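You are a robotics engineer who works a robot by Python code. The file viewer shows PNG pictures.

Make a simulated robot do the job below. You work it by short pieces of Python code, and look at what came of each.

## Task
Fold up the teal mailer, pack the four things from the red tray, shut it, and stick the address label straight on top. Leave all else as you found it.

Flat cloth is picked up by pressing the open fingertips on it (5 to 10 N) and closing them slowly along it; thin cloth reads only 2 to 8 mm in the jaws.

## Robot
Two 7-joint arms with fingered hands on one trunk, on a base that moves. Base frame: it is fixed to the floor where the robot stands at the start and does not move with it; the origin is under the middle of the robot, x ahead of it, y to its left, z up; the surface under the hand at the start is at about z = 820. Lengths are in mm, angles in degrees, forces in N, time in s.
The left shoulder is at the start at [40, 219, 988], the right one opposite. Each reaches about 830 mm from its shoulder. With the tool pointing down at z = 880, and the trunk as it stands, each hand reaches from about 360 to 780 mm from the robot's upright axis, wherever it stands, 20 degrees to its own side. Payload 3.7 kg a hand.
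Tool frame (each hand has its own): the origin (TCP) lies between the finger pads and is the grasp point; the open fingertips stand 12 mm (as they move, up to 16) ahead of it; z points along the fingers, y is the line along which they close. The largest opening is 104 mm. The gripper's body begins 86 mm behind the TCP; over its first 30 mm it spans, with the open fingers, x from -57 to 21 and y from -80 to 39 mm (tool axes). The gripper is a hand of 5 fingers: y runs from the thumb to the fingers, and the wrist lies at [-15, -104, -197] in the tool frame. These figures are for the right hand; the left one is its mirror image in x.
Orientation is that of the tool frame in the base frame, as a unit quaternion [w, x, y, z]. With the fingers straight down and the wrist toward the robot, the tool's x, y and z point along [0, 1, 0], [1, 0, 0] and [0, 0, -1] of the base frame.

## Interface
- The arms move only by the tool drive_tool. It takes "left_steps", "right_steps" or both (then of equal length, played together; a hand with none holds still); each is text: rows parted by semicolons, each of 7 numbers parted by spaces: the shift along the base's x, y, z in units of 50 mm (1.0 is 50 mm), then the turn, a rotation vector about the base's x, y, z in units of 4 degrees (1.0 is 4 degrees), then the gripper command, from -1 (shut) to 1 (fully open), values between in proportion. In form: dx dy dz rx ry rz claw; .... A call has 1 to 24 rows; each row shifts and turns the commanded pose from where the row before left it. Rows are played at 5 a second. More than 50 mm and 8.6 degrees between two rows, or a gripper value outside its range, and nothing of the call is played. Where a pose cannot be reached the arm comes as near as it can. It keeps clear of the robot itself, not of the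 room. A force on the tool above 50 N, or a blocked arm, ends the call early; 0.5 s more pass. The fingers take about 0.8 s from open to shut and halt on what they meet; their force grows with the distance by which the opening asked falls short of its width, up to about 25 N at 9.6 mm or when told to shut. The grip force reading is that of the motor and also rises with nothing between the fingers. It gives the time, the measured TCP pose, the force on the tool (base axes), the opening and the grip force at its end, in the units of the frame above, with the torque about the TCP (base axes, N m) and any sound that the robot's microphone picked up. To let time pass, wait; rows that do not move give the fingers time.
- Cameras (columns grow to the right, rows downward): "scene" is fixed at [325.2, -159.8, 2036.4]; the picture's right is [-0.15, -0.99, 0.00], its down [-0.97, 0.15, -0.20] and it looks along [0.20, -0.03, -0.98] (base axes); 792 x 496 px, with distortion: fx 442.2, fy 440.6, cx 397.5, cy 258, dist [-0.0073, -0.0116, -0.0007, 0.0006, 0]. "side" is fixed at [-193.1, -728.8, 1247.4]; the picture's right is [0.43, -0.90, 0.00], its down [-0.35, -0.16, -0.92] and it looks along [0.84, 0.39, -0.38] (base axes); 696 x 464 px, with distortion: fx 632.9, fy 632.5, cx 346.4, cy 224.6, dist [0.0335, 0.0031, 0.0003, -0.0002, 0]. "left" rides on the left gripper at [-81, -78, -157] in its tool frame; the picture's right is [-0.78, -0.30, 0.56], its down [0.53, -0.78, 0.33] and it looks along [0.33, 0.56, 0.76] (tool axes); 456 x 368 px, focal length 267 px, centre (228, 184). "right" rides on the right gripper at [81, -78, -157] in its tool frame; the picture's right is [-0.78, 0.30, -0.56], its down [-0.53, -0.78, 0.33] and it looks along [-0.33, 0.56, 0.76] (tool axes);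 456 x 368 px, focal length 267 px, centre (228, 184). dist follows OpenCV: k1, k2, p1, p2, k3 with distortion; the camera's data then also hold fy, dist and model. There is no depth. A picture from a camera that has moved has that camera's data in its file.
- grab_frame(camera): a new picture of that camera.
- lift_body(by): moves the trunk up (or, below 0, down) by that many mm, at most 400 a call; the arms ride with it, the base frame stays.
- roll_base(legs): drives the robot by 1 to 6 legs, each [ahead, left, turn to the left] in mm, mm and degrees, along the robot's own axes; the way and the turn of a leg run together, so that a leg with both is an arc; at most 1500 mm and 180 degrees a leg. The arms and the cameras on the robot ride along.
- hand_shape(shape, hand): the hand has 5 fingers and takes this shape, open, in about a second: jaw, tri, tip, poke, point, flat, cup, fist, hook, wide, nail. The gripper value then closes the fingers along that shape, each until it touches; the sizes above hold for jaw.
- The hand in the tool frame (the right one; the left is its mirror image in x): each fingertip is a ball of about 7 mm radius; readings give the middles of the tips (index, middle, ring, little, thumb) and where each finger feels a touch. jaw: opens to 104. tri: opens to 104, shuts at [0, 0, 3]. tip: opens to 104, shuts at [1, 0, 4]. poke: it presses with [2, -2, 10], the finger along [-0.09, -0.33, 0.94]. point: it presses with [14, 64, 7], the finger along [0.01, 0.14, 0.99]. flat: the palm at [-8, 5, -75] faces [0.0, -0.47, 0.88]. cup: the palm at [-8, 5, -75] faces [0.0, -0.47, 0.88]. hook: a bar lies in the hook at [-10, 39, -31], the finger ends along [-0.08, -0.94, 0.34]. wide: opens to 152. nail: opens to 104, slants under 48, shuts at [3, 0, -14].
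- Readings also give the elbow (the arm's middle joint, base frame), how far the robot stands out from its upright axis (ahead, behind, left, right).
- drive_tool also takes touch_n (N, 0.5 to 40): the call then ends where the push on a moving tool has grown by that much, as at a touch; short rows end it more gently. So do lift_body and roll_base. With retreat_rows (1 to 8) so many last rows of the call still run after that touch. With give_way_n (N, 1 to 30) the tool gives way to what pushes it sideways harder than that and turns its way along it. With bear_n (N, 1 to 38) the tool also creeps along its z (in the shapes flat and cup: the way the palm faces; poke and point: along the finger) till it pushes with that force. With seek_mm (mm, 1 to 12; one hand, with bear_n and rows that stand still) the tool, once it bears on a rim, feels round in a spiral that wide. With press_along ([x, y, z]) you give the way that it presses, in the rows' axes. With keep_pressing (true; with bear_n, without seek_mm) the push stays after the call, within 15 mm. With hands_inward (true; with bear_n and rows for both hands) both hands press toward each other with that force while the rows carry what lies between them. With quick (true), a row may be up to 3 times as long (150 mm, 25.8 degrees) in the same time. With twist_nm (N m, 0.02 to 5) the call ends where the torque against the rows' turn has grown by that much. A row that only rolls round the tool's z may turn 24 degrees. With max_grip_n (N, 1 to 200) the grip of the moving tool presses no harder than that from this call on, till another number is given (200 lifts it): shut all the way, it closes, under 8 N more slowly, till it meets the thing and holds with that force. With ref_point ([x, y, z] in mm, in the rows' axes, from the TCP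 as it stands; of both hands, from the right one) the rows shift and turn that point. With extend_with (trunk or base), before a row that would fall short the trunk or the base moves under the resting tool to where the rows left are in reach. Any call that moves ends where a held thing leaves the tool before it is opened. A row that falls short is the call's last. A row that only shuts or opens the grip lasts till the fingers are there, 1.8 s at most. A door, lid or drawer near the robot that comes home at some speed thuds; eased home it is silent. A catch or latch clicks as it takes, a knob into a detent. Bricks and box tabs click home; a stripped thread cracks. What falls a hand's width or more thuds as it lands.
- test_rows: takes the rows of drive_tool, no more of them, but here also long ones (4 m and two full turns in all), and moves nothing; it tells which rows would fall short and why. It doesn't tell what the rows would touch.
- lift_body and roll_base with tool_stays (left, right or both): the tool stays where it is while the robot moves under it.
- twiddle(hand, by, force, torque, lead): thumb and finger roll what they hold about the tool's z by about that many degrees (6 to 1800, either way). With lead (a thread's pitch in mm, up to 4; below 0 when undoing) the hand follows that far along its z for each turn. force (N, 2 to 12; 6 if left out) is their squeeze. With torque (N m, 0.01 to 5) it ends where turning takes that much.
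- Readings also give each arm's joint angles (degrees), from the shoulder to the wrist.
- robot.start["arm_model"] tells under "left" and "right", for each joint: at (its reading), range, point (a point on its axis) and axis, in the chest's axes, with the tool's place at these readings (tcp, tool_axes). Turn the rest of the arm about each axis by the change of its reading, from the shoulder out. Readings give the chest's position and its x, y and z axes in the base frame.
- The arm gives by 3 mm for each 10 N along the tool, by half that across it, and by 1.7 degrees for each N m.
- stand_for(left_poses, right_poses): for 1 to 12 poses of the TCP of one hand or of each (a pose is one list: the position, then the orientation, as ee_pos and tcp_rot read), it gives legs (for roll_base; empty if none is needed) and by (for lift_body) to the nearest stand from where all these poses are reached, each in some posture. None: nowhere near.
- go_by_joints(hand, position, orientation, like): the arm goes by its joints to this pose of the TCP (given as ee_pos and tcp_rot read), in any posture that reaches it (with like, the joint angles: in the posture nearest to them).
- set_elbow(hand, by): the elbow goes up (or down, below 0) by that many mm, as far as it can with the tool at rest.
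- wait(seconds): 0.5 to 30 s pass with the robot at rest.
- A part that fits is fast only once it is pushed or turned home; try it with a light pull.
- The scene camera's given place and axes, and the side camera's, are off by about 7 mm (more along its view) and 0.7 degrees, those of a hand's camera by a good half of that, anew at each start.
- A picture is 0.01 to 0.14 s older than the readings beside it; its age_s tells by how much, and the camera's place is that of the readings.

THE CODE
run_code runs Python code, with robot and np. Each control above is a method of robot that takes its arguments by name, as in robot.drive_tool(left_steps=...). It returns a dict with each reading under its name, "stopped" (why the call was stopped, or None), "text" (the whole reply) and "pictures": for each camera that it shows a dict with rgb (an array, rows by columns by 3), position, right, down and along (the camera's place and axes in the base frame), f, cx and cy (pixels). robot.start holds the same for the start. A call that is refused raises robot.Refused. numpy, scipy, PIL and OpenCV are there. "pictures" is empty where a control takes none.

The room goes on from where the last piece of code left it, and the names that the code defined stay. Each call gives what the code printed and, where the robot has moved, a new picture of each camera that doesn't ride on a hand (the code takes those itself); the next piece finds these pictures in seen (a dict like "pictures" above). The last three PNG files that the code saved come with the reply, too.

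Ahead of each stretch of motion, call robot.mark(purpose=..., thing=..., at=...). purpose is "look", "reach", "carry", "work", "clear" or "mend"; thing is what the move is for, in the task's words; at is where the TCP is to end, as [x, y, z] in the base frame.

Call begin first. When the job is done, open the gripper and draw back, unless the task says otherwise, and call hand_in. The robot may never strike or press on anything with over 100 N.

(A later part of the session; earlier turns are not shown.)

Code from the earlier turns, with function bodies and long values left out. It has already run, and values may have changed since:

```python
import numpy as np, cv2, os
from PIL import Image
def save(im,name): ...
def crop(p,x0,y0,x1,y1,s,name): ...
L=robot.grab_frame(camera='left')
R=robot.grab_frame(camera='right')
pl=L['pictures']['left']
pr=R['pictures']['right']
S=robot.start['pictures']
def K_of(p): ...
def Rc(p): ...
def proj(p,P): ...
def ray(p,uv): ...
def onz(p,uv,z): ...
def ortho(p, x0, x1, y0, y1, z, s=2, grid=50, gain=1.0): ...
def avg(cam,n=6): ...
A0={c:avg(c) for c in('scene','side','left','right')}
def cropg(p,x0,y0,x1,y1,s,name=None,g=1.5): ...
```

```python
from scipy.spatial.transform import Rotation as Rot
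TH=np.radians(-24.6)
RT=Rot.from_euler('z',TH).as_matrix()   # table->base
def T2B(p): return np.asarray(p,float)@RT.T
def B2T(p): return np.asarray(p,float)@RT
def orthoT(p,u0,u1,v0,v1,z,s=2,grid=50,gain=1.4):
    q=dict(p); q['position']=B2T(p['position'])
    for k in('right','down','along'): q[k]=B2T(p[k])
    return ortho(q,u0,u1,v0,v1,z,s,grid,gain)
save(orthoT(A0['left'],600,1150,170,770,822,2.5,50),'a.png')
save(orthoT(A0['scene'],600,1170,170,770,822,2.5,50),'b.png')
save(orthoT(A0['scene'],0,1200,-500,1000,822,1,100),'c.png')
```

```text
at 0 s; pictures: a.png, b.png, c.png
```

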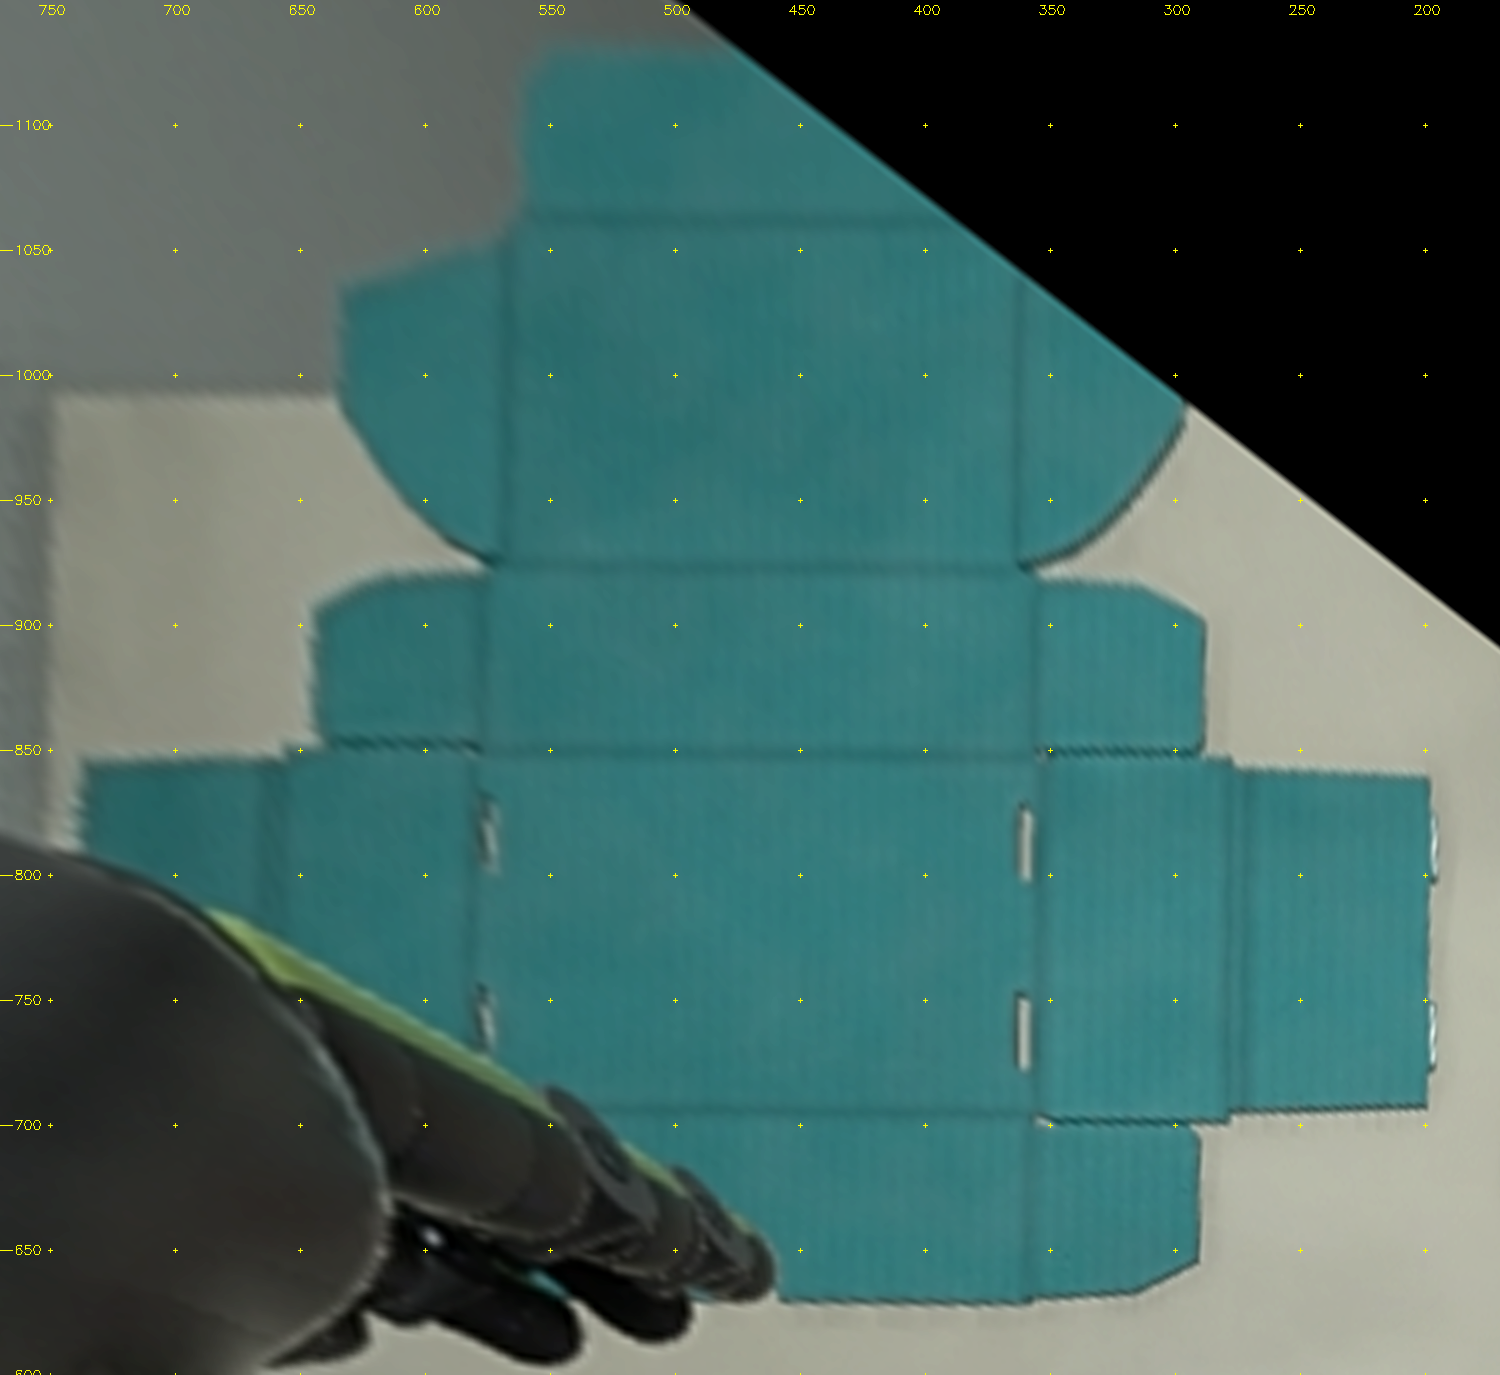

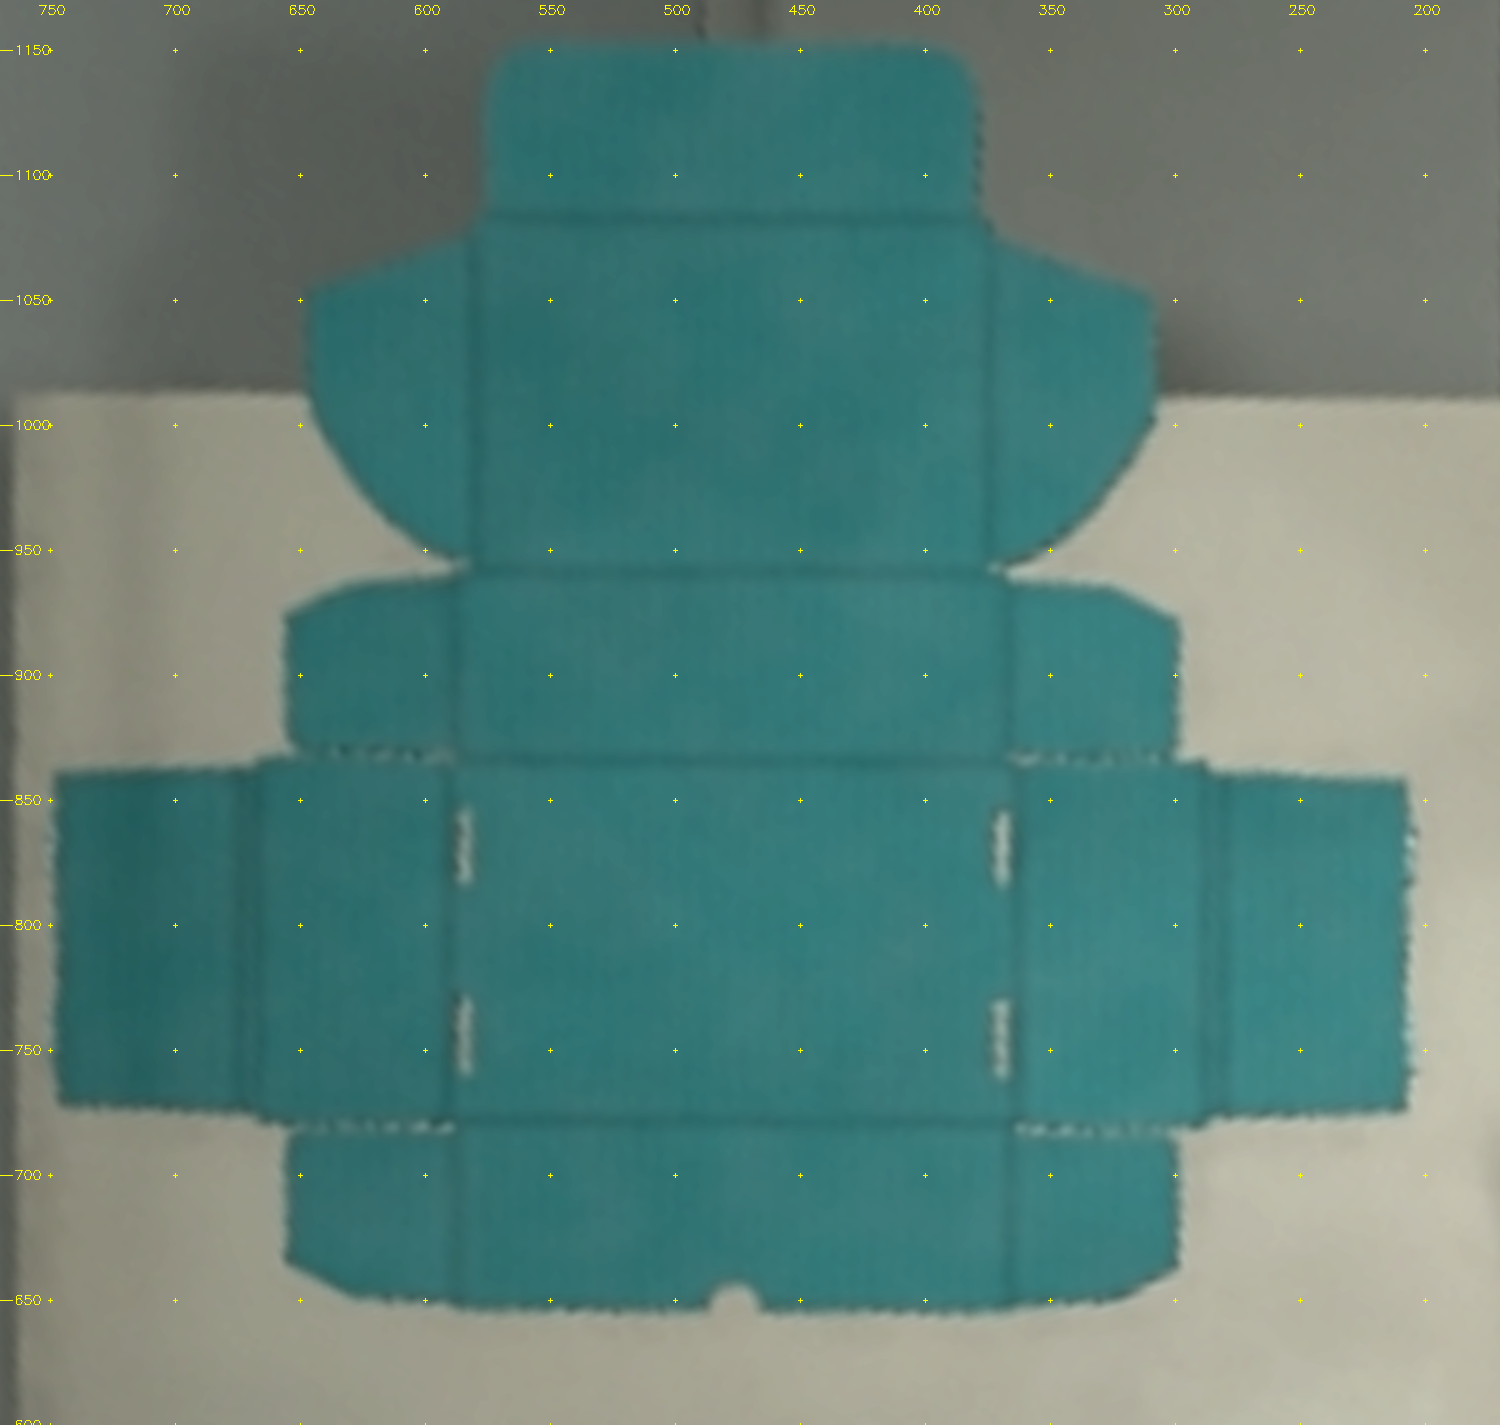

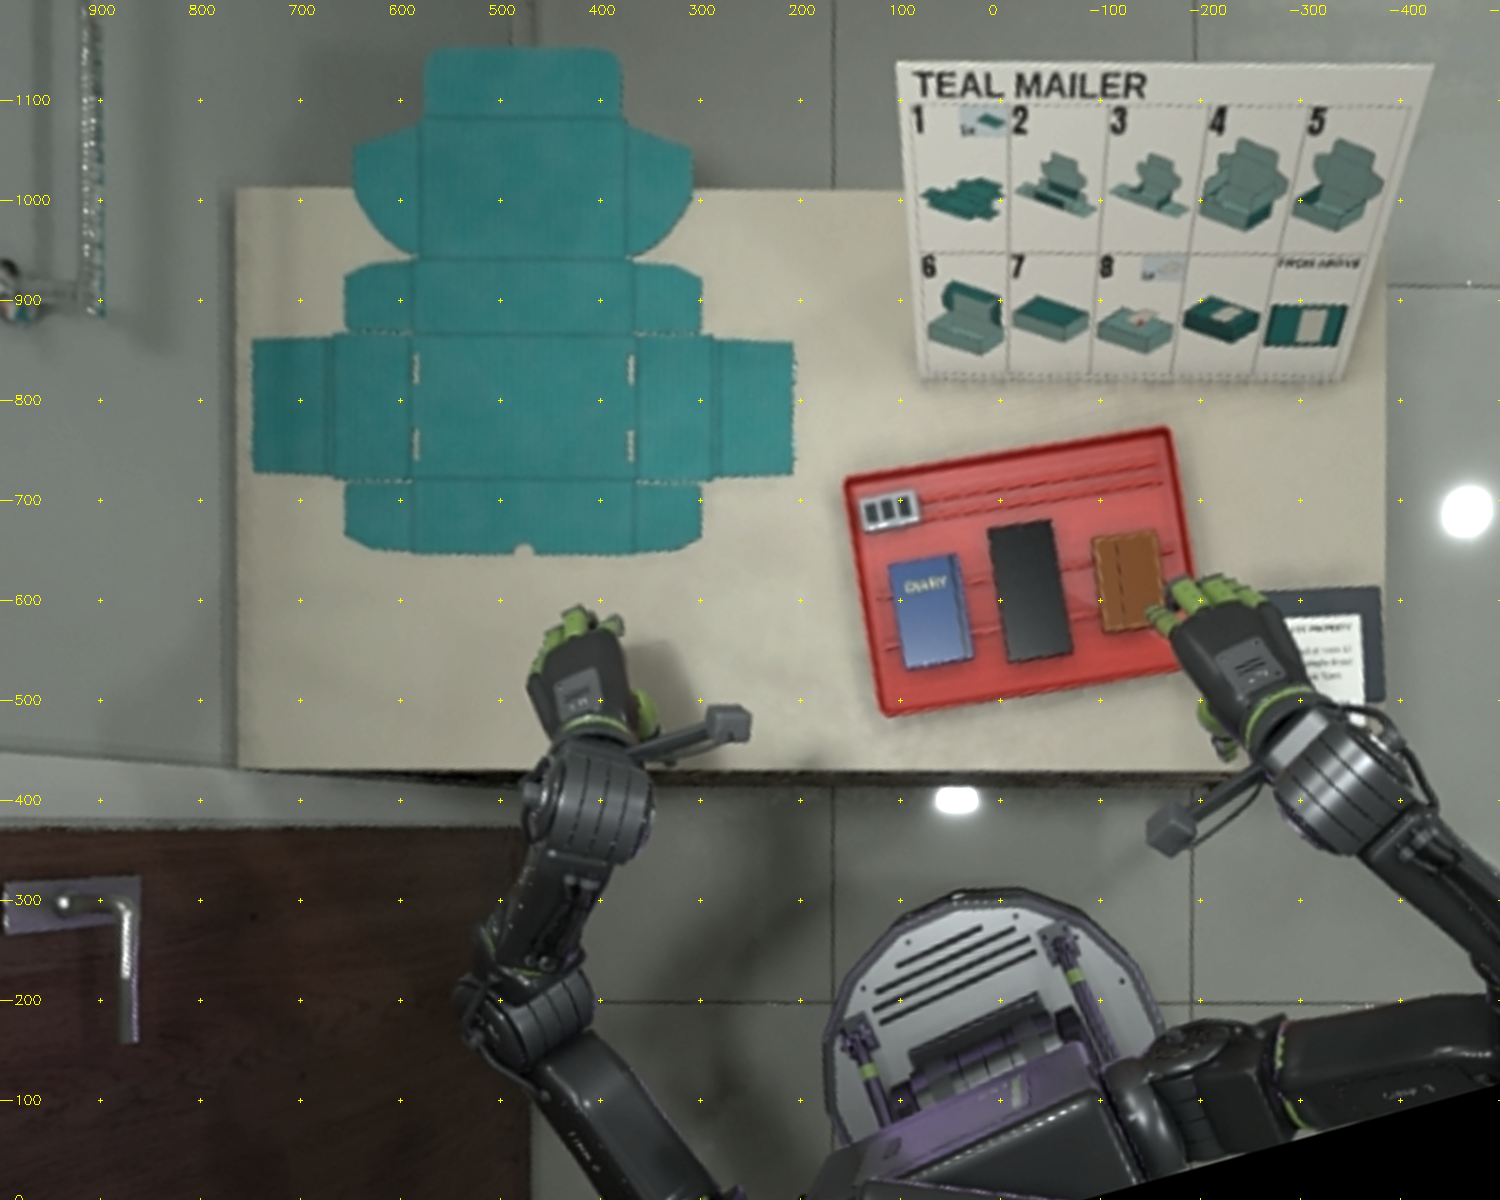

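```python
A0['side']=avg('side',16)
save(orthoT(A0['side'],600,1250,150,850,822,2,50,1.8),'a.png')
save(orthoT(A0['right'],500,1050,-300,500,822,1.8,50,1.4),'b.png')
```

```text
at 0 s; pictures: a.png, b.png
```

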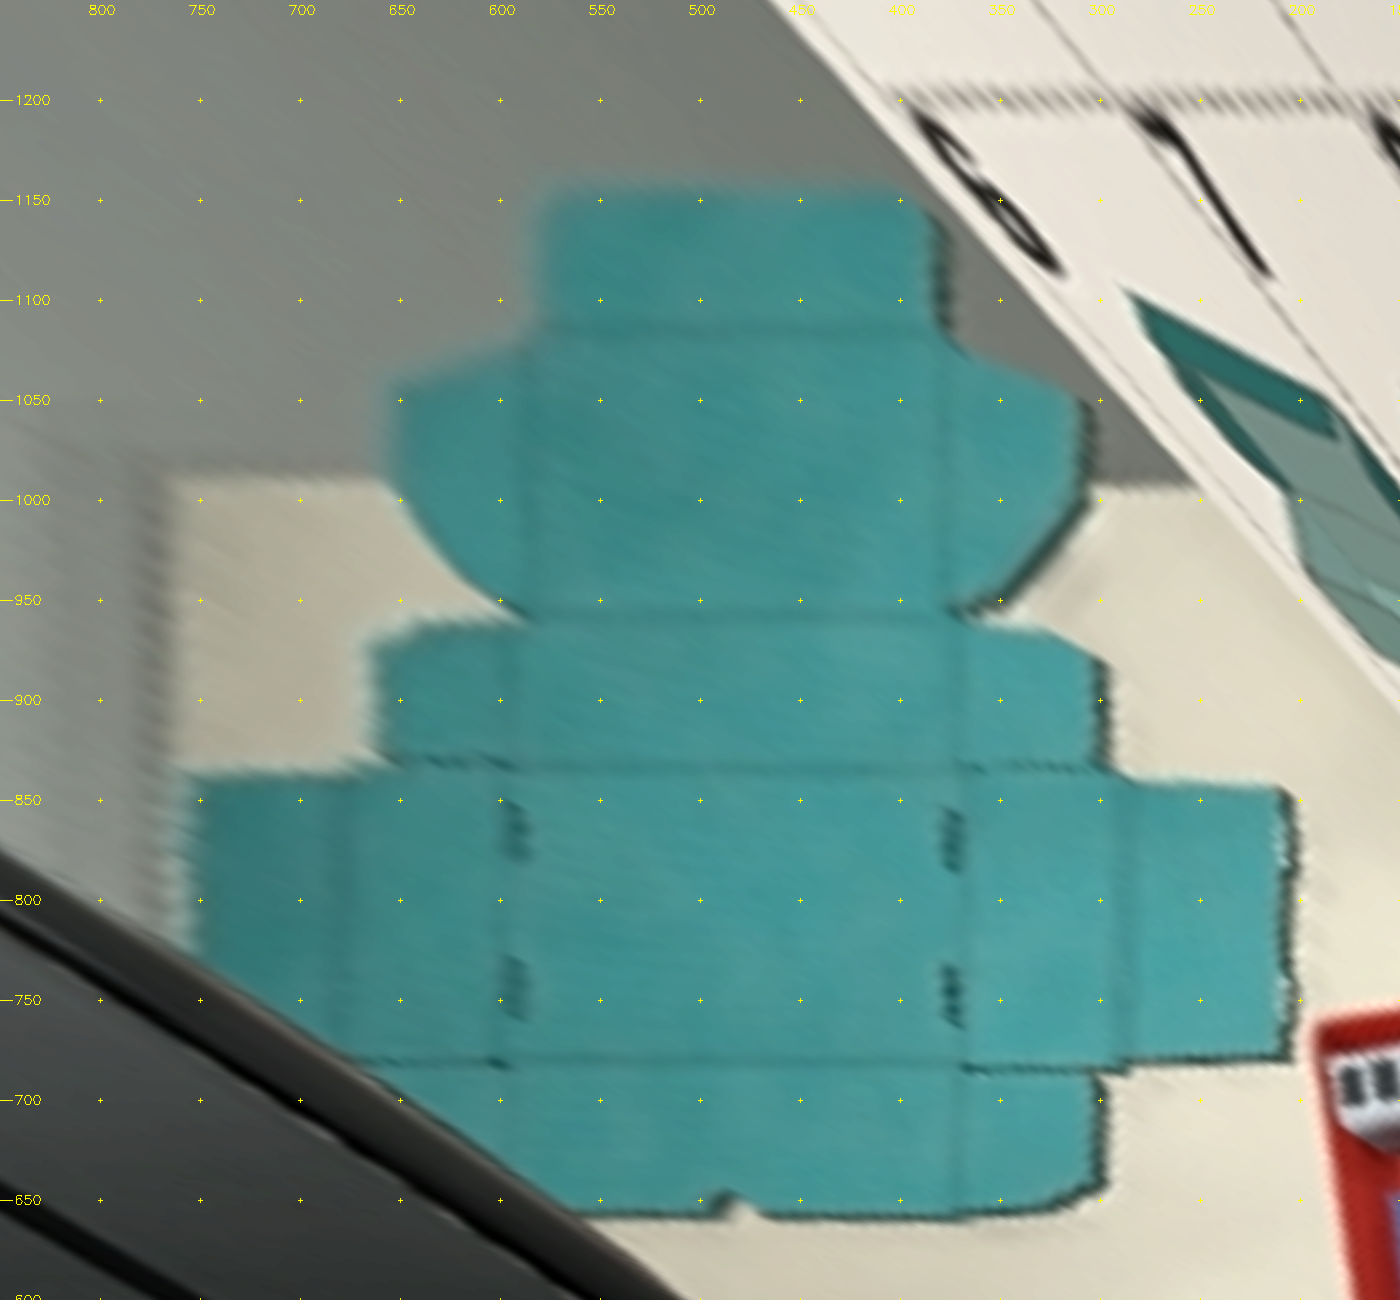

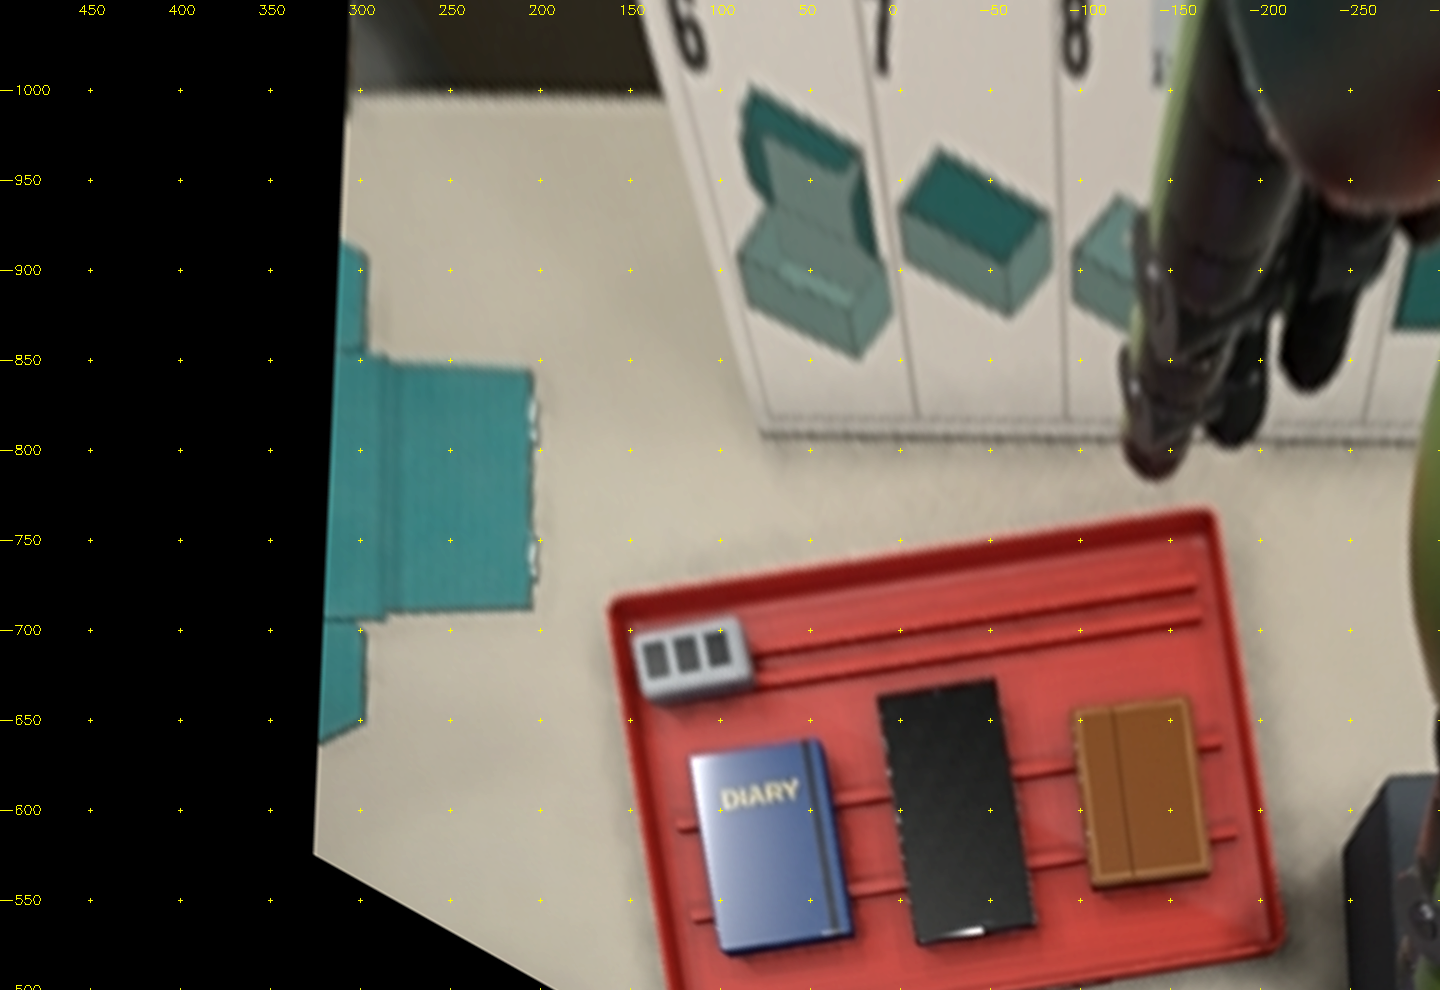

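```python
lib=r'''
import numpy as np, cv2
from scipy.spatial.transform import Rotation as Rot
from scipy.optimize import least_squares
# ---- box model: blank coords (a ahead, b left), top (inner) face at z=0
D0=dict(A=71.5,B=113.5,HF=77,HB=76,BW=110.5,EL=67.5,LD=140,LB=103.5,WL=67,TL=70,TB=98,HS=76,TS=7,HI=73,AS=73,AI0=68,AI1=66)
def panels(D):
    g=lambda k:D[k]
    A,B,HF,HB,BW,EL,LD,LB,WL,TL,TB,HS,TS,HI,AS,AI0,AI1=[D[k] for k in 'A B HF HB BW EL LD LB WL TL TB HS TS HI AS AI0 AI1'.split()]
    P={}
    P['base']=(None,None,None,[(-A,-B),(A,-B),(A,B),(-A,B)])
    P['F']=('base',(-A,0),(0,1),[(-A,-BW),(-A,BW),(-A-HF,BW),(-A-HF,10),(-A-HF+7,7),(-A-HF+10,0),(-A-HF+7,-7),(-A-HF,-10),(-A-HF,-BW)])
    P['K']=('base',(A,0),(0,-1),[(A,-BW),(A+HB,-BW),(A+HB,BW),(A,BW)])
    L0=A+HB; L1=L0+LD
    P['L']=('K',(L0,0),(0,-1),[(L0,-LB),(L1,-LB),(L1,LB),(L0,LB)])
    P['T']=('L',(L1,0),(0,-1),[(L1,-TB),(L1+TL-20,-TB),(L1+TL-6,-TB+6),(L1+TL,-TB+20),(L1+TL,TB-20),(L1+TL-6,TB-6),(L1+TL-20,TB),(L1,TB)])
    for s,n in((1,'l'),(-1,'r')):
        ax=(s,0)
        P['EF'+n]=('F',(0,s*BW),ax,[(-A-3.5,s*BW),(-A-3.5,s*(BW+EL-6)),(-A-9,s*(BW+EL)),(-A-60,s*(BW+EL)),(-A-72.5,s*(BW+42)),(-A-HF+2,s*BW)])
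        P['EK'+n]=('K',(0,s*BW),ax,[(A+3.5,s*BW),(A+3.5,s*(BW+EL-6)),(A+9,s*(BW+EL)),(A+57,s*(BW+EL)),(A+70.5,s*(BW+42)),(A+HB-3,s*BW)])
        P['W'+n]=('L',(0,s*LB),ax,[(L0+2,s*LB),(L0+7,s*(LB+15)),(L0+17,s*(LB+30)),(L0+36,s*(LB+48)),(L0+63,s*(LB+WL)),(L0+110,s*(LB+WL)),(L1-7,s*LB)])
        P['S'+n]=('base',(0,s*B),ax,[(-AS,s*B),(AS,s*B),(AS,s*(B+HS)),(-AS,s*(B+HS))])
        b1=B+HS; b2=b1+TS; b3=b2+HI
        P['U'+n]=('S'+n,(0,s*b1),ax,[(-AI0,s*b1),(AI0,s*b1),(AI0,s*b2),(-AI0,s*b2)])
        P['I'+n]=('U'+n,(0,s*b2),ax,[(-AI0,s*b2),(AI0,s*b2),(AI1,s*b3),(-AI1,s*b3)])
    return P
def frames(st,D):
    # st: u,v,z,yaw,(pitch,roll), joint angles by panel name; gives 4x4 of each panel in TABLE frame
    P=panels(D); M={}
    T=np.eye(4); T[:3,:3]=Rot.from_euler('ZYX',[st.get('yaw',0),st.get('pitch',0),st.get('roll',0)],degrees=True).as_matrix(); T[:3,3]=[st['u'],st['v'],st['z']]
    for n,(par,pt,ax,poly) in P.items():
        if par is None: M[n]=T; continue
        R=Rot.from_rotvec(np.radians(st.get(n,0))*np.array([ax[0],ax[1],0.])).as_matrix()
        p=np.array([pt[0],pt[1],-1.]); H=np.eye(4); H[:3,:3]=R; H[:3,3]=p-R@p
        M[n]=M[par]@H
    return P,M
def polys(st,D,zoff=0):
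    P,M=frames(st,D)
    return {n:(np.c_[np.array(P[n][3],float),np.full(len(P[n][3]),zoff),np.ones(len(P[n][3]))]@M[n].T)[:,:3] for n in P}
def boxpt(st,D,n,a,b,z=0):
    P,M=frames(st,D); return (M[n]@np.array([a,b,z,1.]))[:3]
'''
open('boxlib.py','w').write(lib); exec(lib)
D=dict(D0)
def toT(p):
    q=dict(p); q['position']=B2T(p['position'])
    for k in('right','down','along'): q[k]=B2T(p[k])
    return q
CAL={c:np.zeros(6) for c in('scene','side','left','right')}
def cal(p,c,x=None):
    # corrected camera in TABLE frame; correction in the camera's own axes
    x=CAL[c] if x is None else x
    q=toT(p); R=Rc(q)
    q['position']=q['position']+x[:3]@R
    R2=Rot.from_rotvec(np.radians(x[3:6])).as_matrix().T@R
    q['right'],q['down'],q['along']=R2
    return q
def overlay(p,c,st,s=4,pad=25,g=1.5,roi=None,extra=None,col=(255,255,0),draw=True):
    q=cal(p,c); PP=polys(st,D); uv={n:proj(q,v) for n,v in PP.items()}
    h,w=p['rgb'].shape[:2]
    if roi is None:
        al=np.vstack(list(uv.values())); al=al[al[:,0]>-5000]
        roi=(int(max(0,al[:,0].min()-pad)),int(max(0,al[:,1].min()-pad)),int(min(w,al[:,0].max()+pad)),int(min(h,al[:,1].max()+pad)))
    im=cropg(p,*roi,s,None,g).copy()
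    f=lambda v:((v-roi[:2]+0.5)*s-0.5)
    if draw:
        for n,v in uv.items():
            if (v<-5000).any(): continue
            cv2.polylines(im,[np.round(f(v)*16).astype(np.int32)],True,col,1,cv2.LINE_AA,4)
    if extra is not None:
        for e in f(proj(q,np.array(extra))): cv2.circle(im,(int(e[0]),int(e[1])),4,(255,0,0),1,cv2.LINE_AA)
    return im
def hcat(ims):
    h=max(i.shape[0] for i in ims); return np.hstack([np.pad(i,((0,h-i.shape[0]),(0,4),(0,0))) for i in ims])
def vcat(ims):
    w=max(i.shape[1] for i in ims); return np.vstack([np.pad(i,((0,4),(0,w-i.shape[1]),(0,0))) for i in ims])
# hand-picked corner points (ortho pictures above, z=822) -> pixels
def pix(c,u,v): return proj(toT(A0[c]),np.array([[u,v,822.]]))[0]
oL=lambda x,y:pix('left',1150-y/2.5,770-x/2.5)
oS=lambda x,y:pix('scene',1170-y/2.5,770-x/2.5)
oD=lambda x,y:pix('side',1250-y/2,850-x/2)
oR=lambda x,y:pix('right',1050-y/1.8,500-x/1.8)
pts={
 'Irk':dict(left=oL(1430,777),scene=oS(1406,780),side=oD(1282,788),right=oR(532,371)),
 'Irf':dict(left=oL(1427,1105),scene=oS(1408,1108),side=oD(1281,1055),right=oR(532,608)),
 'Ilk':dict(left=oL(83,764),scene=oS(56,772),side=oD(190,775)),
 'EKr':dict(left=oL(1205,621),scene=oS(1179,620),side=oD(1098,660),right=oR(368,256)),
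 'EFr':dict(left=oL(1199,1261),scene=oS(1177,1266),side=oD(1094,1180),right=oR(365,722)),
 'EKl':dict(left=oL(314,608),scene=oS(286,616),side=oD(368,648)),
 'sl1':dict(left=oL(1025,843),scene=oS(1002,847),side=oD(950,840)),
 'sl2':dict(left=oL(1023,1032),scene=oS(1001,1038),side=oD(950,996)),
 'tbl':dict(left=oL(52,394),scene=oS(14,392),side=oD(172,478)),
 'Wl':dict(left=oL(342,290),scene=oS(308,294),side=oD(392,382)),
 'Srk':dict(left=oL(1232,758),scene=oS(1207,762),right=oR(388,356)),
 'Srf':dict(left=oL(1229,1122),scene=oS(1205,1128),right=oR(386,621)),
}
names=list(pts); cams=list(CAL)
sig={'scene':[5,5,8,.5,.5,.5],'side':[5,5,8,.5,.5,.5],'left':[3,3,4,.3,.3,.3],'right':[3,3,4,.3,.3,.3]}
def res(x):
    r=[]; zt=x[24]; X=x[25:].reshape(-1,2)
    Q={c:cal(A0[c],c,x[6*i:6*i+6]) for i,c in enumerate(cams)}
    for i,c in enumerate(cams): r+=list(x[6*i:6*i+6]/sig[c])
    r.append((zt-820)/2)
    for j,n in enumerate(names):
        for c,uv in pts[n].items(): r+=list((proj(Q[c],np.array([[*X[j],zt+(0 if n=='tbl' else 2)]]))[0]-uv)/0.35)
    return np.array(r)
x0=np.r_[np.zeros(24),820,np.concatenate([onz(toT(A0['left']),[pts[n]['left']],822)[0,:2] for n in names])]
o=least_squares(res,x0)
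for i,c in enumerate(cams): CAL[c]=o.x[6*i:6*i+6]; print(c,CAL[c].round(2))
print('zt',o.x[24],'cost',o.cost,len(o.fun))
for n,X in zip(names,o.x[25:].reshape(-1,2)): print(n,X.round(1))
def tri(obs):
    A=np.zeros((3,3)); b=np.zeros(3); rs=[]
    for q,uv in obs:
        d=ray(q,[uv])[0]; M=np.eye(3)-np.outer(d,d); A+=M; b+=M@q['position']; rs.append((M,q['position']))
    X=np.linalg.solve(A,b); return X,[round(float(np.linalg.norm(M@(X-p))),1) for M,p in rs]
Q0={c:cal(A0[c],c) for c in cams}
print('rail flange',tri([(Q0['scene'],(132,84)),(Q0['left'],(24,88))]))
print('table front',onz(Q0['scene'],[(143,248),(478,345)],820), 'floor/wall',onz(Q0['scene'],[(197,400),(330,30)],0))
st=dict(u=777,v=469,z=822,yaw=0)
save(hcat([overlay(A0['scene'],'scene',st,4),overlay(A0['left'],'left',st,3)]),'a.png')
```

```text
scene [ 0.51  3.73 -3.64 -0.62  0.07  0.17]
side [-0.4   2.32  2.1  -0.13 -0.24 -0.03]
left [-1.2  -1.23  0.8  -0.01  0.05 -0.13]
right [-0.23  0.74  1.94 -0.16  0.06 -0.07]
zt 820.5014884019494 cost 8.772942211146256 105
Irk [841.  199.2]
Irf [710.  199.9]
Ilk [844.8 736.7]
EKr [903.7 289.5]
EFr [647.4 291.4]
EKl [906.4 645.1]
sl1 [814.2 361.1]
sl2 [738.2 361.8]
tbl [995.7 753.1]
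Wl [1035.2  634.4]
Srk [848.5 278.5]
Srf [702.8 279.7]
rail flange (array([ 781.59741649,  771.4940427 , 1075.62559068]), [1.6, 1.6])
table front [[ 420.22573399  753.11376506  820.        ]
 [ 411.92042251 -223.57608493  820.        ]] floor/wall [[-120.8790608   777.96629874    0.        ]
 [1818.87500003  759.7543118     0.        ]]
at 0 s; pictures: a.png
```

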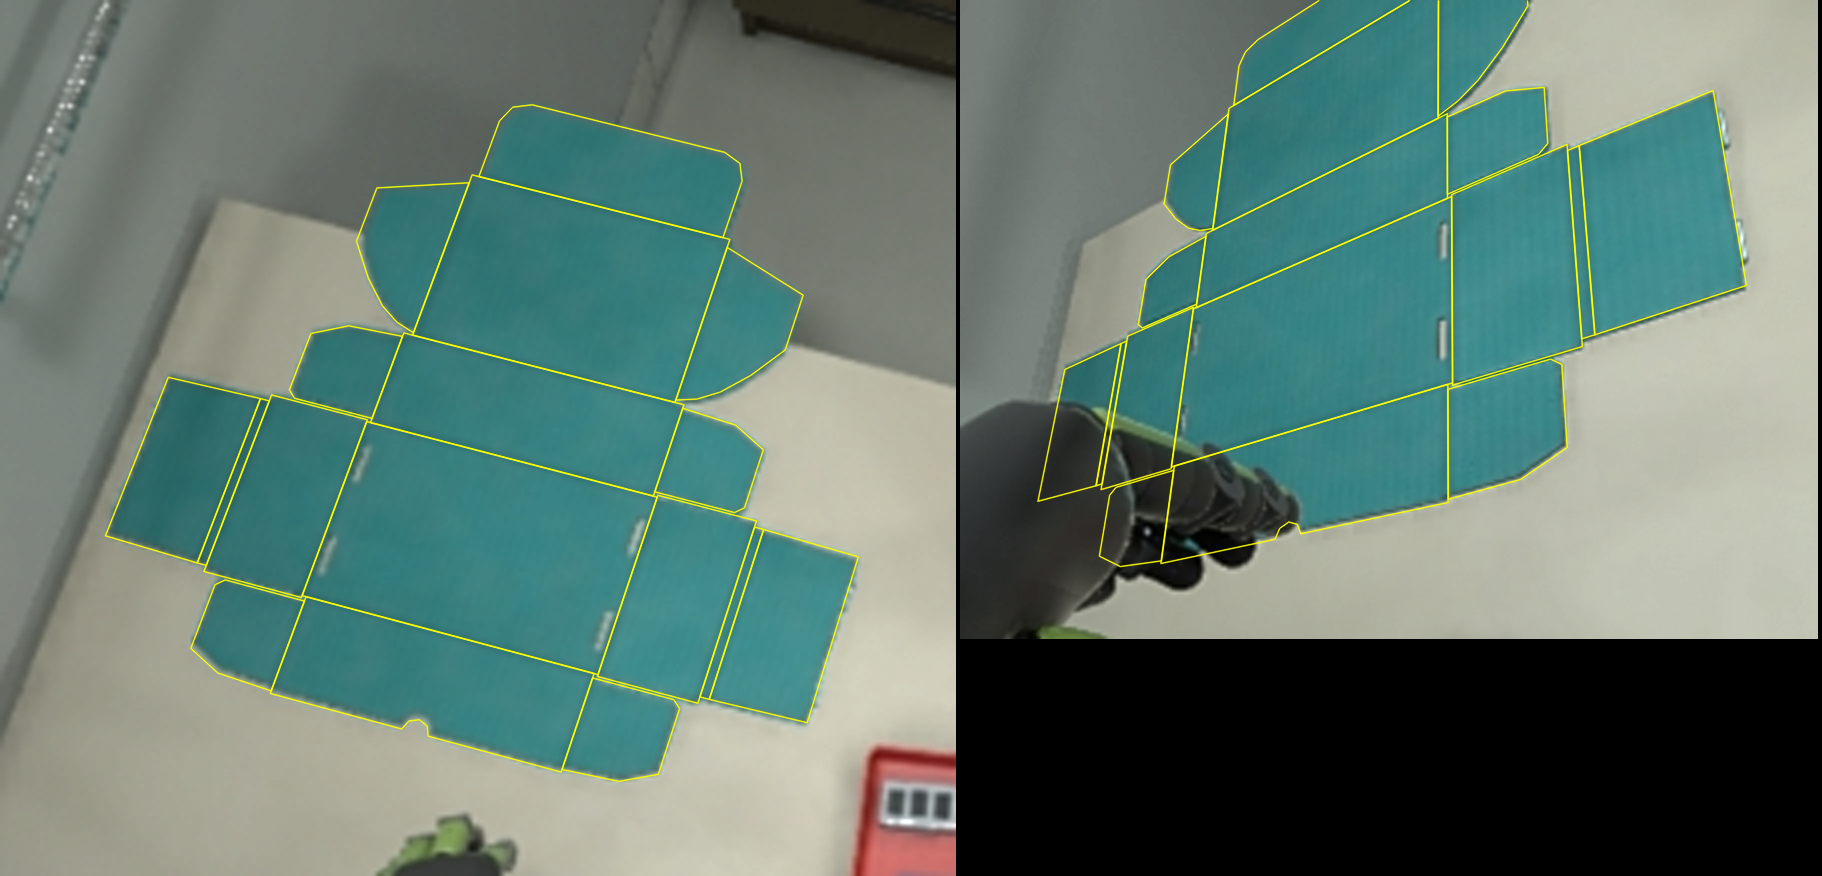

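```python
AM=robot.start['arm_model']
def _rot(w,t):
    x,y,z=w; c,s=np.cos(t),np.sin(t); C=1-c
    return np.array([[c+x*x*C,x*y*C-z*s,x*z*C+y*s],[y*x*C+z*s,c+y*y*C,y*z*C-x*s],[z*x*C-y*s,z*y*C+x*s,c+z*z*C]])
ARM={}
for h in('left','right'):
    m=AM[h]; ax=np.array(m['axis'],float); ax/=np.linalg.norm(ax,axis=1,keepdims=True)
    u_,s_,vt_=np.linalg.svd(np.array(m['tool_axes']).T)
    ARM[h]=dict(q0=np.array(m['at']),pt=np.array(m['point'],float),ax=ax,tcp=np.array(m['tcp'],float),R=u_@vt_,lo=np.array(m['range'])[:,0],hi=np.array(m['range'])[:,1])
def fk(h,q):
    a=ARM[h]; R=np.eye(3); t=np.zeros(3); P=[];W=[]
    for i in range(7):
        P.append(R@a['pt'][i]+t); W.append(R@a['ax'][i])
        Ri=_rot(a['ax'][i],np.radians(q[i]-a['q0'][i])); t=t+R@(a['pt'][i]-Ri@a['pt'][i]); R=R@Ri
    return R@a['tcp']+t,R@a['R'],np.array(P),np.array(W)
def ik(h,p,R,q,it=30,null=0.0):
    a=ARM[h]; q=np.array(q,float); mid=(a['lo']+a['hi'])/2; half=(a['hi']-a['lo'])/2
    for k in range(it):
        x,Rx,P,W=fk(h,q); e=np.r_[(p-x),Rot.from_matrix(R@Rx.T).as_rotvec()*200]
        if np.linalg.norm(e)<0.3 and k>0: break
        J=np.vstack([np.cross(W,x-P).T,W.T*200]); w=np.ones(7)
        for _ in range(3):
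            Jw=J*w; dq=w*(Jw.T@np.linalg.solve(Jw@Jw.T+100*np.eye(6),e*min(1,60/np.linalg.norm(e))))
            if null and k==0:
                g=-((q-mid)/half)**5*null; dq=dq+(g-np.linalg.pinv(J)@J@g)
            qn=q+np.degrees(dq); bad=((qn<a['lo'])|(qn>a['hi']))&(w>0)
            if not bad.any(): break
            w[bad]=0
        q=np.clip(qn,a['lo'],a['hi'])
    x,Rx,P,W=fk(h,q)
    return q,np.linalg.norm(p-x),np.degrees(Rot.from_matrix(R@Rx.T).magnitude()),P
R0=np.array([[0,1,0],[1,0,0],[0,0,-1.]]).T
def ori(yaw=0,lean=0,roll=0):
    # table frame. lean>0: tool z tips ahead (wrist sinks back); roll>0 about the hand's ahead axis
    return Rot.from_euler('ZYX',[yaw,-lean,roll],degrees=True).as_matrix()@R0
def chestT(u,v,hd,dz): return np.array([u,v,987.4+dz]),Rot.from_euler('z',hd,degrees=True).as_matrix()
def interp(ws,step=25,ang=5):
    out=[]
    for (p0,r0),(p1,r1) in zip(ws[:-1],ws[1:]):
        rv=Rot.from_matrix(r1@r0.T).as_rotvec(); n=int(max(1,np.ceil(np.linalg.norm(np.subtract(p1,p0))/step),np.ceil(np.degrees(np.linalg.norm(rv))/ang)))
        for i in range(1,n+1): out.append((np.array(p0)+(np.subtract(p1,p0))*i/n,Rot.from_rotvec(rv*i/n).as_matrix()@r0,i==n))
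    return out
def simarm(h,ws,ch,q,null=0.1,verbose=True):
    c,Rch=ch; x,Rx,_,_=fk(h,q); path=interp([(Rch@x+c,Rch@Rx)]+ws)
    for p,R,last in path:
        q,ep,er,P=ik(h,Rch.T@(p-c),Rch.T@R,q,null=null)
        if last and verbose: print(' ',h,p.round(0),'q',q.round(0),'err %.0f %.0f'%(ep,er),'elbow',(Rch@P[3]+c).round(0),'wrist',(Rch@P[5]+c).round(0))
    return q
FT=np.array([0,106,-19.])
def at(tip,R,off): return (np.array(tip,float)-R@off,R)
for stand in[(0,260,5,150),(-20,260,10,100),(-20,260,10,200)]:
    print(stand); ch=chestT(*stand)
    simarm('left',[([719,468,833],ori(0,15)),([384,410,833],ori(0,15)),([442,440,833],ori(-20,10)),([442,440,833],ori(-20,-10))],ch,robot.start['left_joint angles'])
    simarm('right',[at([570,200,900],ori(70,10),FT),at([570,315,829],ori(90,12),FT),at([510,315,880],ori(90,12),FT),at([280,320,800],ori(60,12),FT),at([400,320,880],ori(60,5),FT),at([380,180,800],ori(90,12),FT),([442,300,850],ori(90,0))],ch,robot.start['right_joint angles'])
```

```text
(0, 260, 5, 150)
  left [719. 468. 833.] q [ 64.  17. -61.  52.  31. -43.  36.] err 0 0 elbow [ 292.  585. 1009.] wrist [567. 483. 997.]
  left [384. 410. 833.] q [ 33.  43. -66. 137.  -0. -87.  70.] err 0 0 elbow [142. 698. 939.] wrist [232. 425. 997.]
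  left [442. 440. 833.] q [ 45.  54. -64. 123.  30. -58.  46.] err 0 0 elbow [ 147.  739. 1000.] wrist [ 318.  501. 1009.]
  left [442. 440. 833.] q [ 57.  45. -67. 112.  52. -76.  37.] err 0 0 elbow [ 206.  709. 1014.] wrist [ 383.  478. 1045.]
  right [535. 105. 863.] q [-65. 133.  36.  94. 161. -23. -75.] err 11 4 elbow [ 289. -156. 1218.] wrist [ 490.  -17. 1055.]
  right [570. 215. 788.] q [-66. 135.  38. 105. 149. -12. -75.] err 121 17 elbow [ 296. -147. 1220.] wrist [ 452.   33. 1048.]
  right [510. 215. 839.] q [-66. 134.  42. 108. 144. -16. -67.] err 68 13 elbow [ 294. -151. 1219.] wrist [ 440.   48. 1061.]
  right [230. 234. 759.] q [-64. 136.  14. 143. 141.  26. -56.] err 93 11 elbow [ 295. -149. 1222.] wrist [240.  33. 998.]
  right [348. 230. 852.] q [-64. 140.  27. 133. 153.  21. -56.] err 17 10 elbow [ 306. -129. 1232.] wrist [ 309.   69. 1016.]
  right [380.  80. 759.] q [-65. 142.   4. 108.  46.  33.  19.] err 15 2 elbow [ 310. -127. 1225.] wrist [386. -61. 950.]
  right [442. 300. 850.] q [-65. 141.  45. 116. -56.  13. 140.] err 79 10 elbow [ 312. -120. 1234.] wrist [ 405.  108. 1074.]
(-20, 260, 10, 100)
  left [719. 468. 833.] q [ 72.   5. -60.  35.  38. -42.  24.] err 0 0 elbow [ 280.  545. 1002.] wrist [567. 483. 996.]
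  left [384. 410. 833.] q [ 46.  37. -66. 134.  11. -91.  66.] err 0 0 elbow [143. 691. 910.] wrist [232. 425. 997.]
  left [442. 440. 833.] q [ 55.  45. -63. 118.  40. -63.  39.] err 0 0 elbow [139. 727. 959.] wrist [ 318.  501. 1009.]
  left [442. 440. 833.] q [ 66.  36. -66. 105.  58. -80.  33.] err 0 0 elbow [195. 695. 985.] wrist [ 383.  478. 1045.]
  right [535. 105. 863.] q [-64. 124.  43.  91. 154. -33. -68.] err 0 0 elbow [ 274. -169. 1158.] wrist [ 503.  -29. 1039.]
  right [570. 215. 788.] q [-66. 139.  40.  96. 147. -19. -67.] err 63 16 elbow [ 320. -103. 1176.] wrist [ 489.   78. 1018.]
  right [510. 215. 839.] q [-66. 137.  46.  99. 142. -26. -60.] err 20 11 elbow [ 316. -109. 1175.] wrist [ 480.   93. 1040.]
  right [230. 234. 759.] q [-65. 146.  15. 143. 147.  37. -51.] err 37 10 elbow [ 332.  -75. 1182.] wrist [238.  78. 949.]
  right [348. 230. 852.] q [-45. 147.  18. 137. 160.  19. -47.] err 8 5 elbow [ 285.  -77. 1267.] wrist [ 308.   95. 1030.]
  right [380.  80. 759.] q [ -66.  113.   27.  108.  163.  -32. -106.] err 0 0 elbow [ 233. -210. 1126.] wrist [395. -63. 931.]
  right [442. 300. 850.] q [-66. 145.  50. 106. 129. -24. -39.] err 23 4 elbow [ 331.  -73. 1188.] wrist [ 437.  165. 1052.]
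(-20, 260, 10, 200)
  left [719. 468. 833.] q [ 70.  -7. -65.   5.  54. -21.   8.] err 5 1 elbow [ 283.  477. 1091.] wrist [560. 482. 996.]
  left [384. 410. 833.] q [ 72.  -8. -90.   5.  98. -69.  -7.] err 159 50 elbow [ 282.  474. 1090.] wrist [561. 477. 998.]
  left [442. 440. 833.] q [ 68.  -1.  -9.   5.  44. -72. -48.] err 114 36 elbow [ 279.  530. 1089.] wrist [551. 573. 987.]
  left [442. 440. 833.] q [ 72.  -9. -27.   5.  35. -79. -24.] err 85 27 elbow [ 288.  481. 1109.] wrist [ 569.  483. 1025.]
  right [535. 105. 863.] q [-63. 131.  28. 101. 142.  -9. -55.] err 31 12 elbow [ 293. -142. 1272.] wrist [ 458.    5. 1079.]
  right [570. 215. 788.] q [-63. 145.  20.  97.  43.  20.  39.] err 123 14 elbow [ 328.  -77. 1292.] wrist [ 472.   39. 1064.]
  right [510. 215. 839.] q [-63. 145.  22.  99.  35.  22.  47.] err 64 8 elbow [ 327.  -79. 1290.] wrist [ 463.   51. 1065.]
  right [230. 234. 759.] q [-64. 142.   9. 141. 141.  31. -49.] err 114 12 elbow [ 322.  -96. 1280.] wrist [ 246.   50. 1037.]
  right [348. 230. 852.] q [-64. 144.  21. 131. 155.  25. -54.] err 24 4 elbow [ 326.  -84. 1288.] wrist [ 311.   86. 1049.]
  right [380.  80. 759.] q [-64. 133.   2. 110.  46.  26.  15.] err 53 7 elbow [ 296. -142. 1266.] wrist [367. -62. 993.]
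  right [442. 300. 850.] q [-64. 132.  37. 119. -56.   8. 134.] err 114 12 elbow [ 299. -134. 1273.] wrist [ 389.   83. 1097.]
at 0 s; pictures: none, as the robot has not moved
```

```python
def swivels(h,p,R,ch,seed=None):
    c,Rch=ch; pl_=Rch.T@(np.array(p,float)-c); Rl=Rch.T@R; a=ARM[h]
    sols=[]
    for sd in ([seed] if seed is not None else [[30,30,-40,90,30,-50,30],[30,30,40,90,-30,-50,-30],[30,40,0,90,0,-50,0],[20,50,-40,90,90,-50,0],[20,50,40,90,-90,-50,0],[20,50,40,90,90,-50,0],[20,50,-40,90,-90,-50,0]]):
        q,ep,er,P=ik(h,pl_,Rl,sd,it=80)
        if ep<1 and er<1 and q[1]<90: break
    else: return []
    for sg in(1,-1):
        qq=q.copy(); n0=None
        for k in range(60):
            x,Rx,P,W=fk(h,qq); J=np.vstack([np.cross(W,x-P).T,W.T*200]); n=np.linalg.svd(J)[2][-1]
            if n0 is None: n=n*np.sign(n[1] if abs(n[1])>1e-3 else 1)*sg
            elif n@n0<0: n=-n
            n0=n; qn=qq+n*8
            if (qn<a['lo']).any() or (qn>a['hi']).any(): break
            qq,ep,er,P=ik(h,pl_,Rl,qn)
            if ep>1: break
            sols.append((qq.copy(),Rch@P[3]+c,min((qq-a['lo']).min(),(a['hi']-qq).min())))
    return sols
def rep(h,p,R,ch):
    s=swivels(h,p,R,ch)
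    if not s: print('  ',h,np.round(p),'NONE'); return
    b=max(s,key=lambda t:t[2]); lo=min(s,key=lambda t:t[1][2])
    print('  ',h,np.round(p),'best q',b[0].round(0),'m %.0f'%b[2],'elb',b[1].round(0),'| lowest elb',lo[1].round(0))
for stand in[(-30,170,12,0),(-30,170,12,100)]:
    print(stand); ch=chestT(*stand)
    for p,R in[([719,468,833],ori(0,25)),([384,400,833],ori(0,15)),([442,430,833],ori(0,10)),([442,430,833],ori(0,-15))]: rep('left',p,R,ch)
    for p,R in[at([570,200,900],ori(70,10),FT),at([570,305,829],ori(80,12),FT),at([480,305,880],ori(90,12),FT),at([300,320,800],ori(60,12),FT),at([400,320,880],ori(60,5),FT),at([380,180,800],ori(90,12),FT),([442,290,850],ori(90,0))]: rep('right',p,R,ch)
```

```text
(-30, 170, 12, 0)
   left [719 468 833] best q [  92.   16. -102.   41.   73.  -25.   30.] m 39 elb [252. 525. 994.] | lowest elb [262. 436. 890.]
   left [384 400 833] best q [  36.   24.  -23.  135.   24. -105.   30.] m 9 elb [121. 553. 763.] | lowest elb [133. 416. 720.]
   left [442 430 833] best q [ 57.  41. -44. 119.  42. -87.  43.] m 25 elb [132. 633. 865.] | lowest elb [169. 432. 749.]
   left [442 430 833] best q [ 107.   40. -103.   96.   88.  -71.   46.] m 44 elb [ 164.  629. 1060.] | lowest elb [200. 566. 865.]
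   right [535. 105. 863.] best q [ 92.  55. -84.  92. 110. -54. -25.] m 52 elb [ 299. -236.  998.] | lowest elb [318. -37. 811.]
   right [553. 207. 788.] best q [ 75.  36. -70.  78. 102. -56. -36.] m 59 elb [ 343. -149.  924.] | lowest elb [303.  13. 797.]
   right [480. 205. 839.] best q [ 80.  42. -72.  92. 109. -59. -34.] m 52 elb [ 335. -178.  953.] | lowest elb [301.  14. 795.]
   right [250. 234. 759.] NONE
   right [348. 230. 852.] best q [ 139.   28. -133.  130.   70.  -25.   67.] m 14 elb [ 274. -129. 1197.] | lowest elb [299. -32. 786.]
   right [380.  80. 759.] best q [ 101.   71. -115.  118.  125.  -38.  -54.] m 26 elb [ 233. -297. 1004.] | lowest elb [ 200. -105.  715.]
   right [442 290 850] best q [ 98.  26. -91.  89. 108. -57. -18.] m 49 elb [ 364.  -92. 1030.] | lowest elb [308.  65. 825.]
(-30, 170, 12, 100)
   left [719 468 833] best q [  84.   11. -112.   32.   76.  -13.   34.] m 30 elb [ 259.  501. 1048.] | lowest elb [251. 436. 962.]
   left [384 400 833] best q [  9.  -6.  -5. 132.   2. -90.  -8.] m 12 elb [ 39. 373. 780.] | lowest elb [ 36. 400. 779.]
   left [442 430 833] best q [ 27.  22. -21. 117.  20. -86.  19.] m 27 elb [ 89. 533. 832.] | lowest elb [ 99. 418. 802.]
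   left [442 430 833] best q [ 89.  41. -96.  97.  72. -69.  48.] m 46 elb [ 170.  634. 1083.] | lowest elb [176. 417. 854.]
   right [535. 105. 863.] best q [ 87.  55. -95.  92. 112. -40. -33.] m 52 elb [ 299. -237. 1077.] | lowest elb [272. -25. 858.]
   right [553. 207. 788.] best q [ 67.  35. -76.  73. 105. -46. -46.] m 58 elb [ 335. -143.  989.] | lowest elb [271.  11. 861.]
   right [480. 205. 839.] best q [ 72.  42. -78.  90. 108. -49. -43.] m 54 elb [ 328. -179. 1017.] | lowest elb [257.   5. 848.]
   right [250. 234. 759.] best q [  66.   37. -110.  139.    4.  -64.   74.] m 5 elb [ 324. -157.  973.] | lowest elb [ 25. -83. 775.]
   right [348. 230. 852.] best q [ 83.  41. -93. 130.  49. -58.  51.] m 14 elb [ 338. -173. 1056.] | lowest elb [155.  40. 796.]
   right [380.  80. 759.] best q [  82.   66. -112.  111.  125.  -29.  -66.] m 33 elb [ 251. -283. 1062.] | lowest elb [141. -62. 784.]
   right [442 290 850] best q [ 86.  26. -92.  90.  98. -51. -19.] m 49 elb [ 366.  -93. 1068.] | lowest elb [256.  71. 867.]
at 0 s; pictures: none, as the robot has not moved
```

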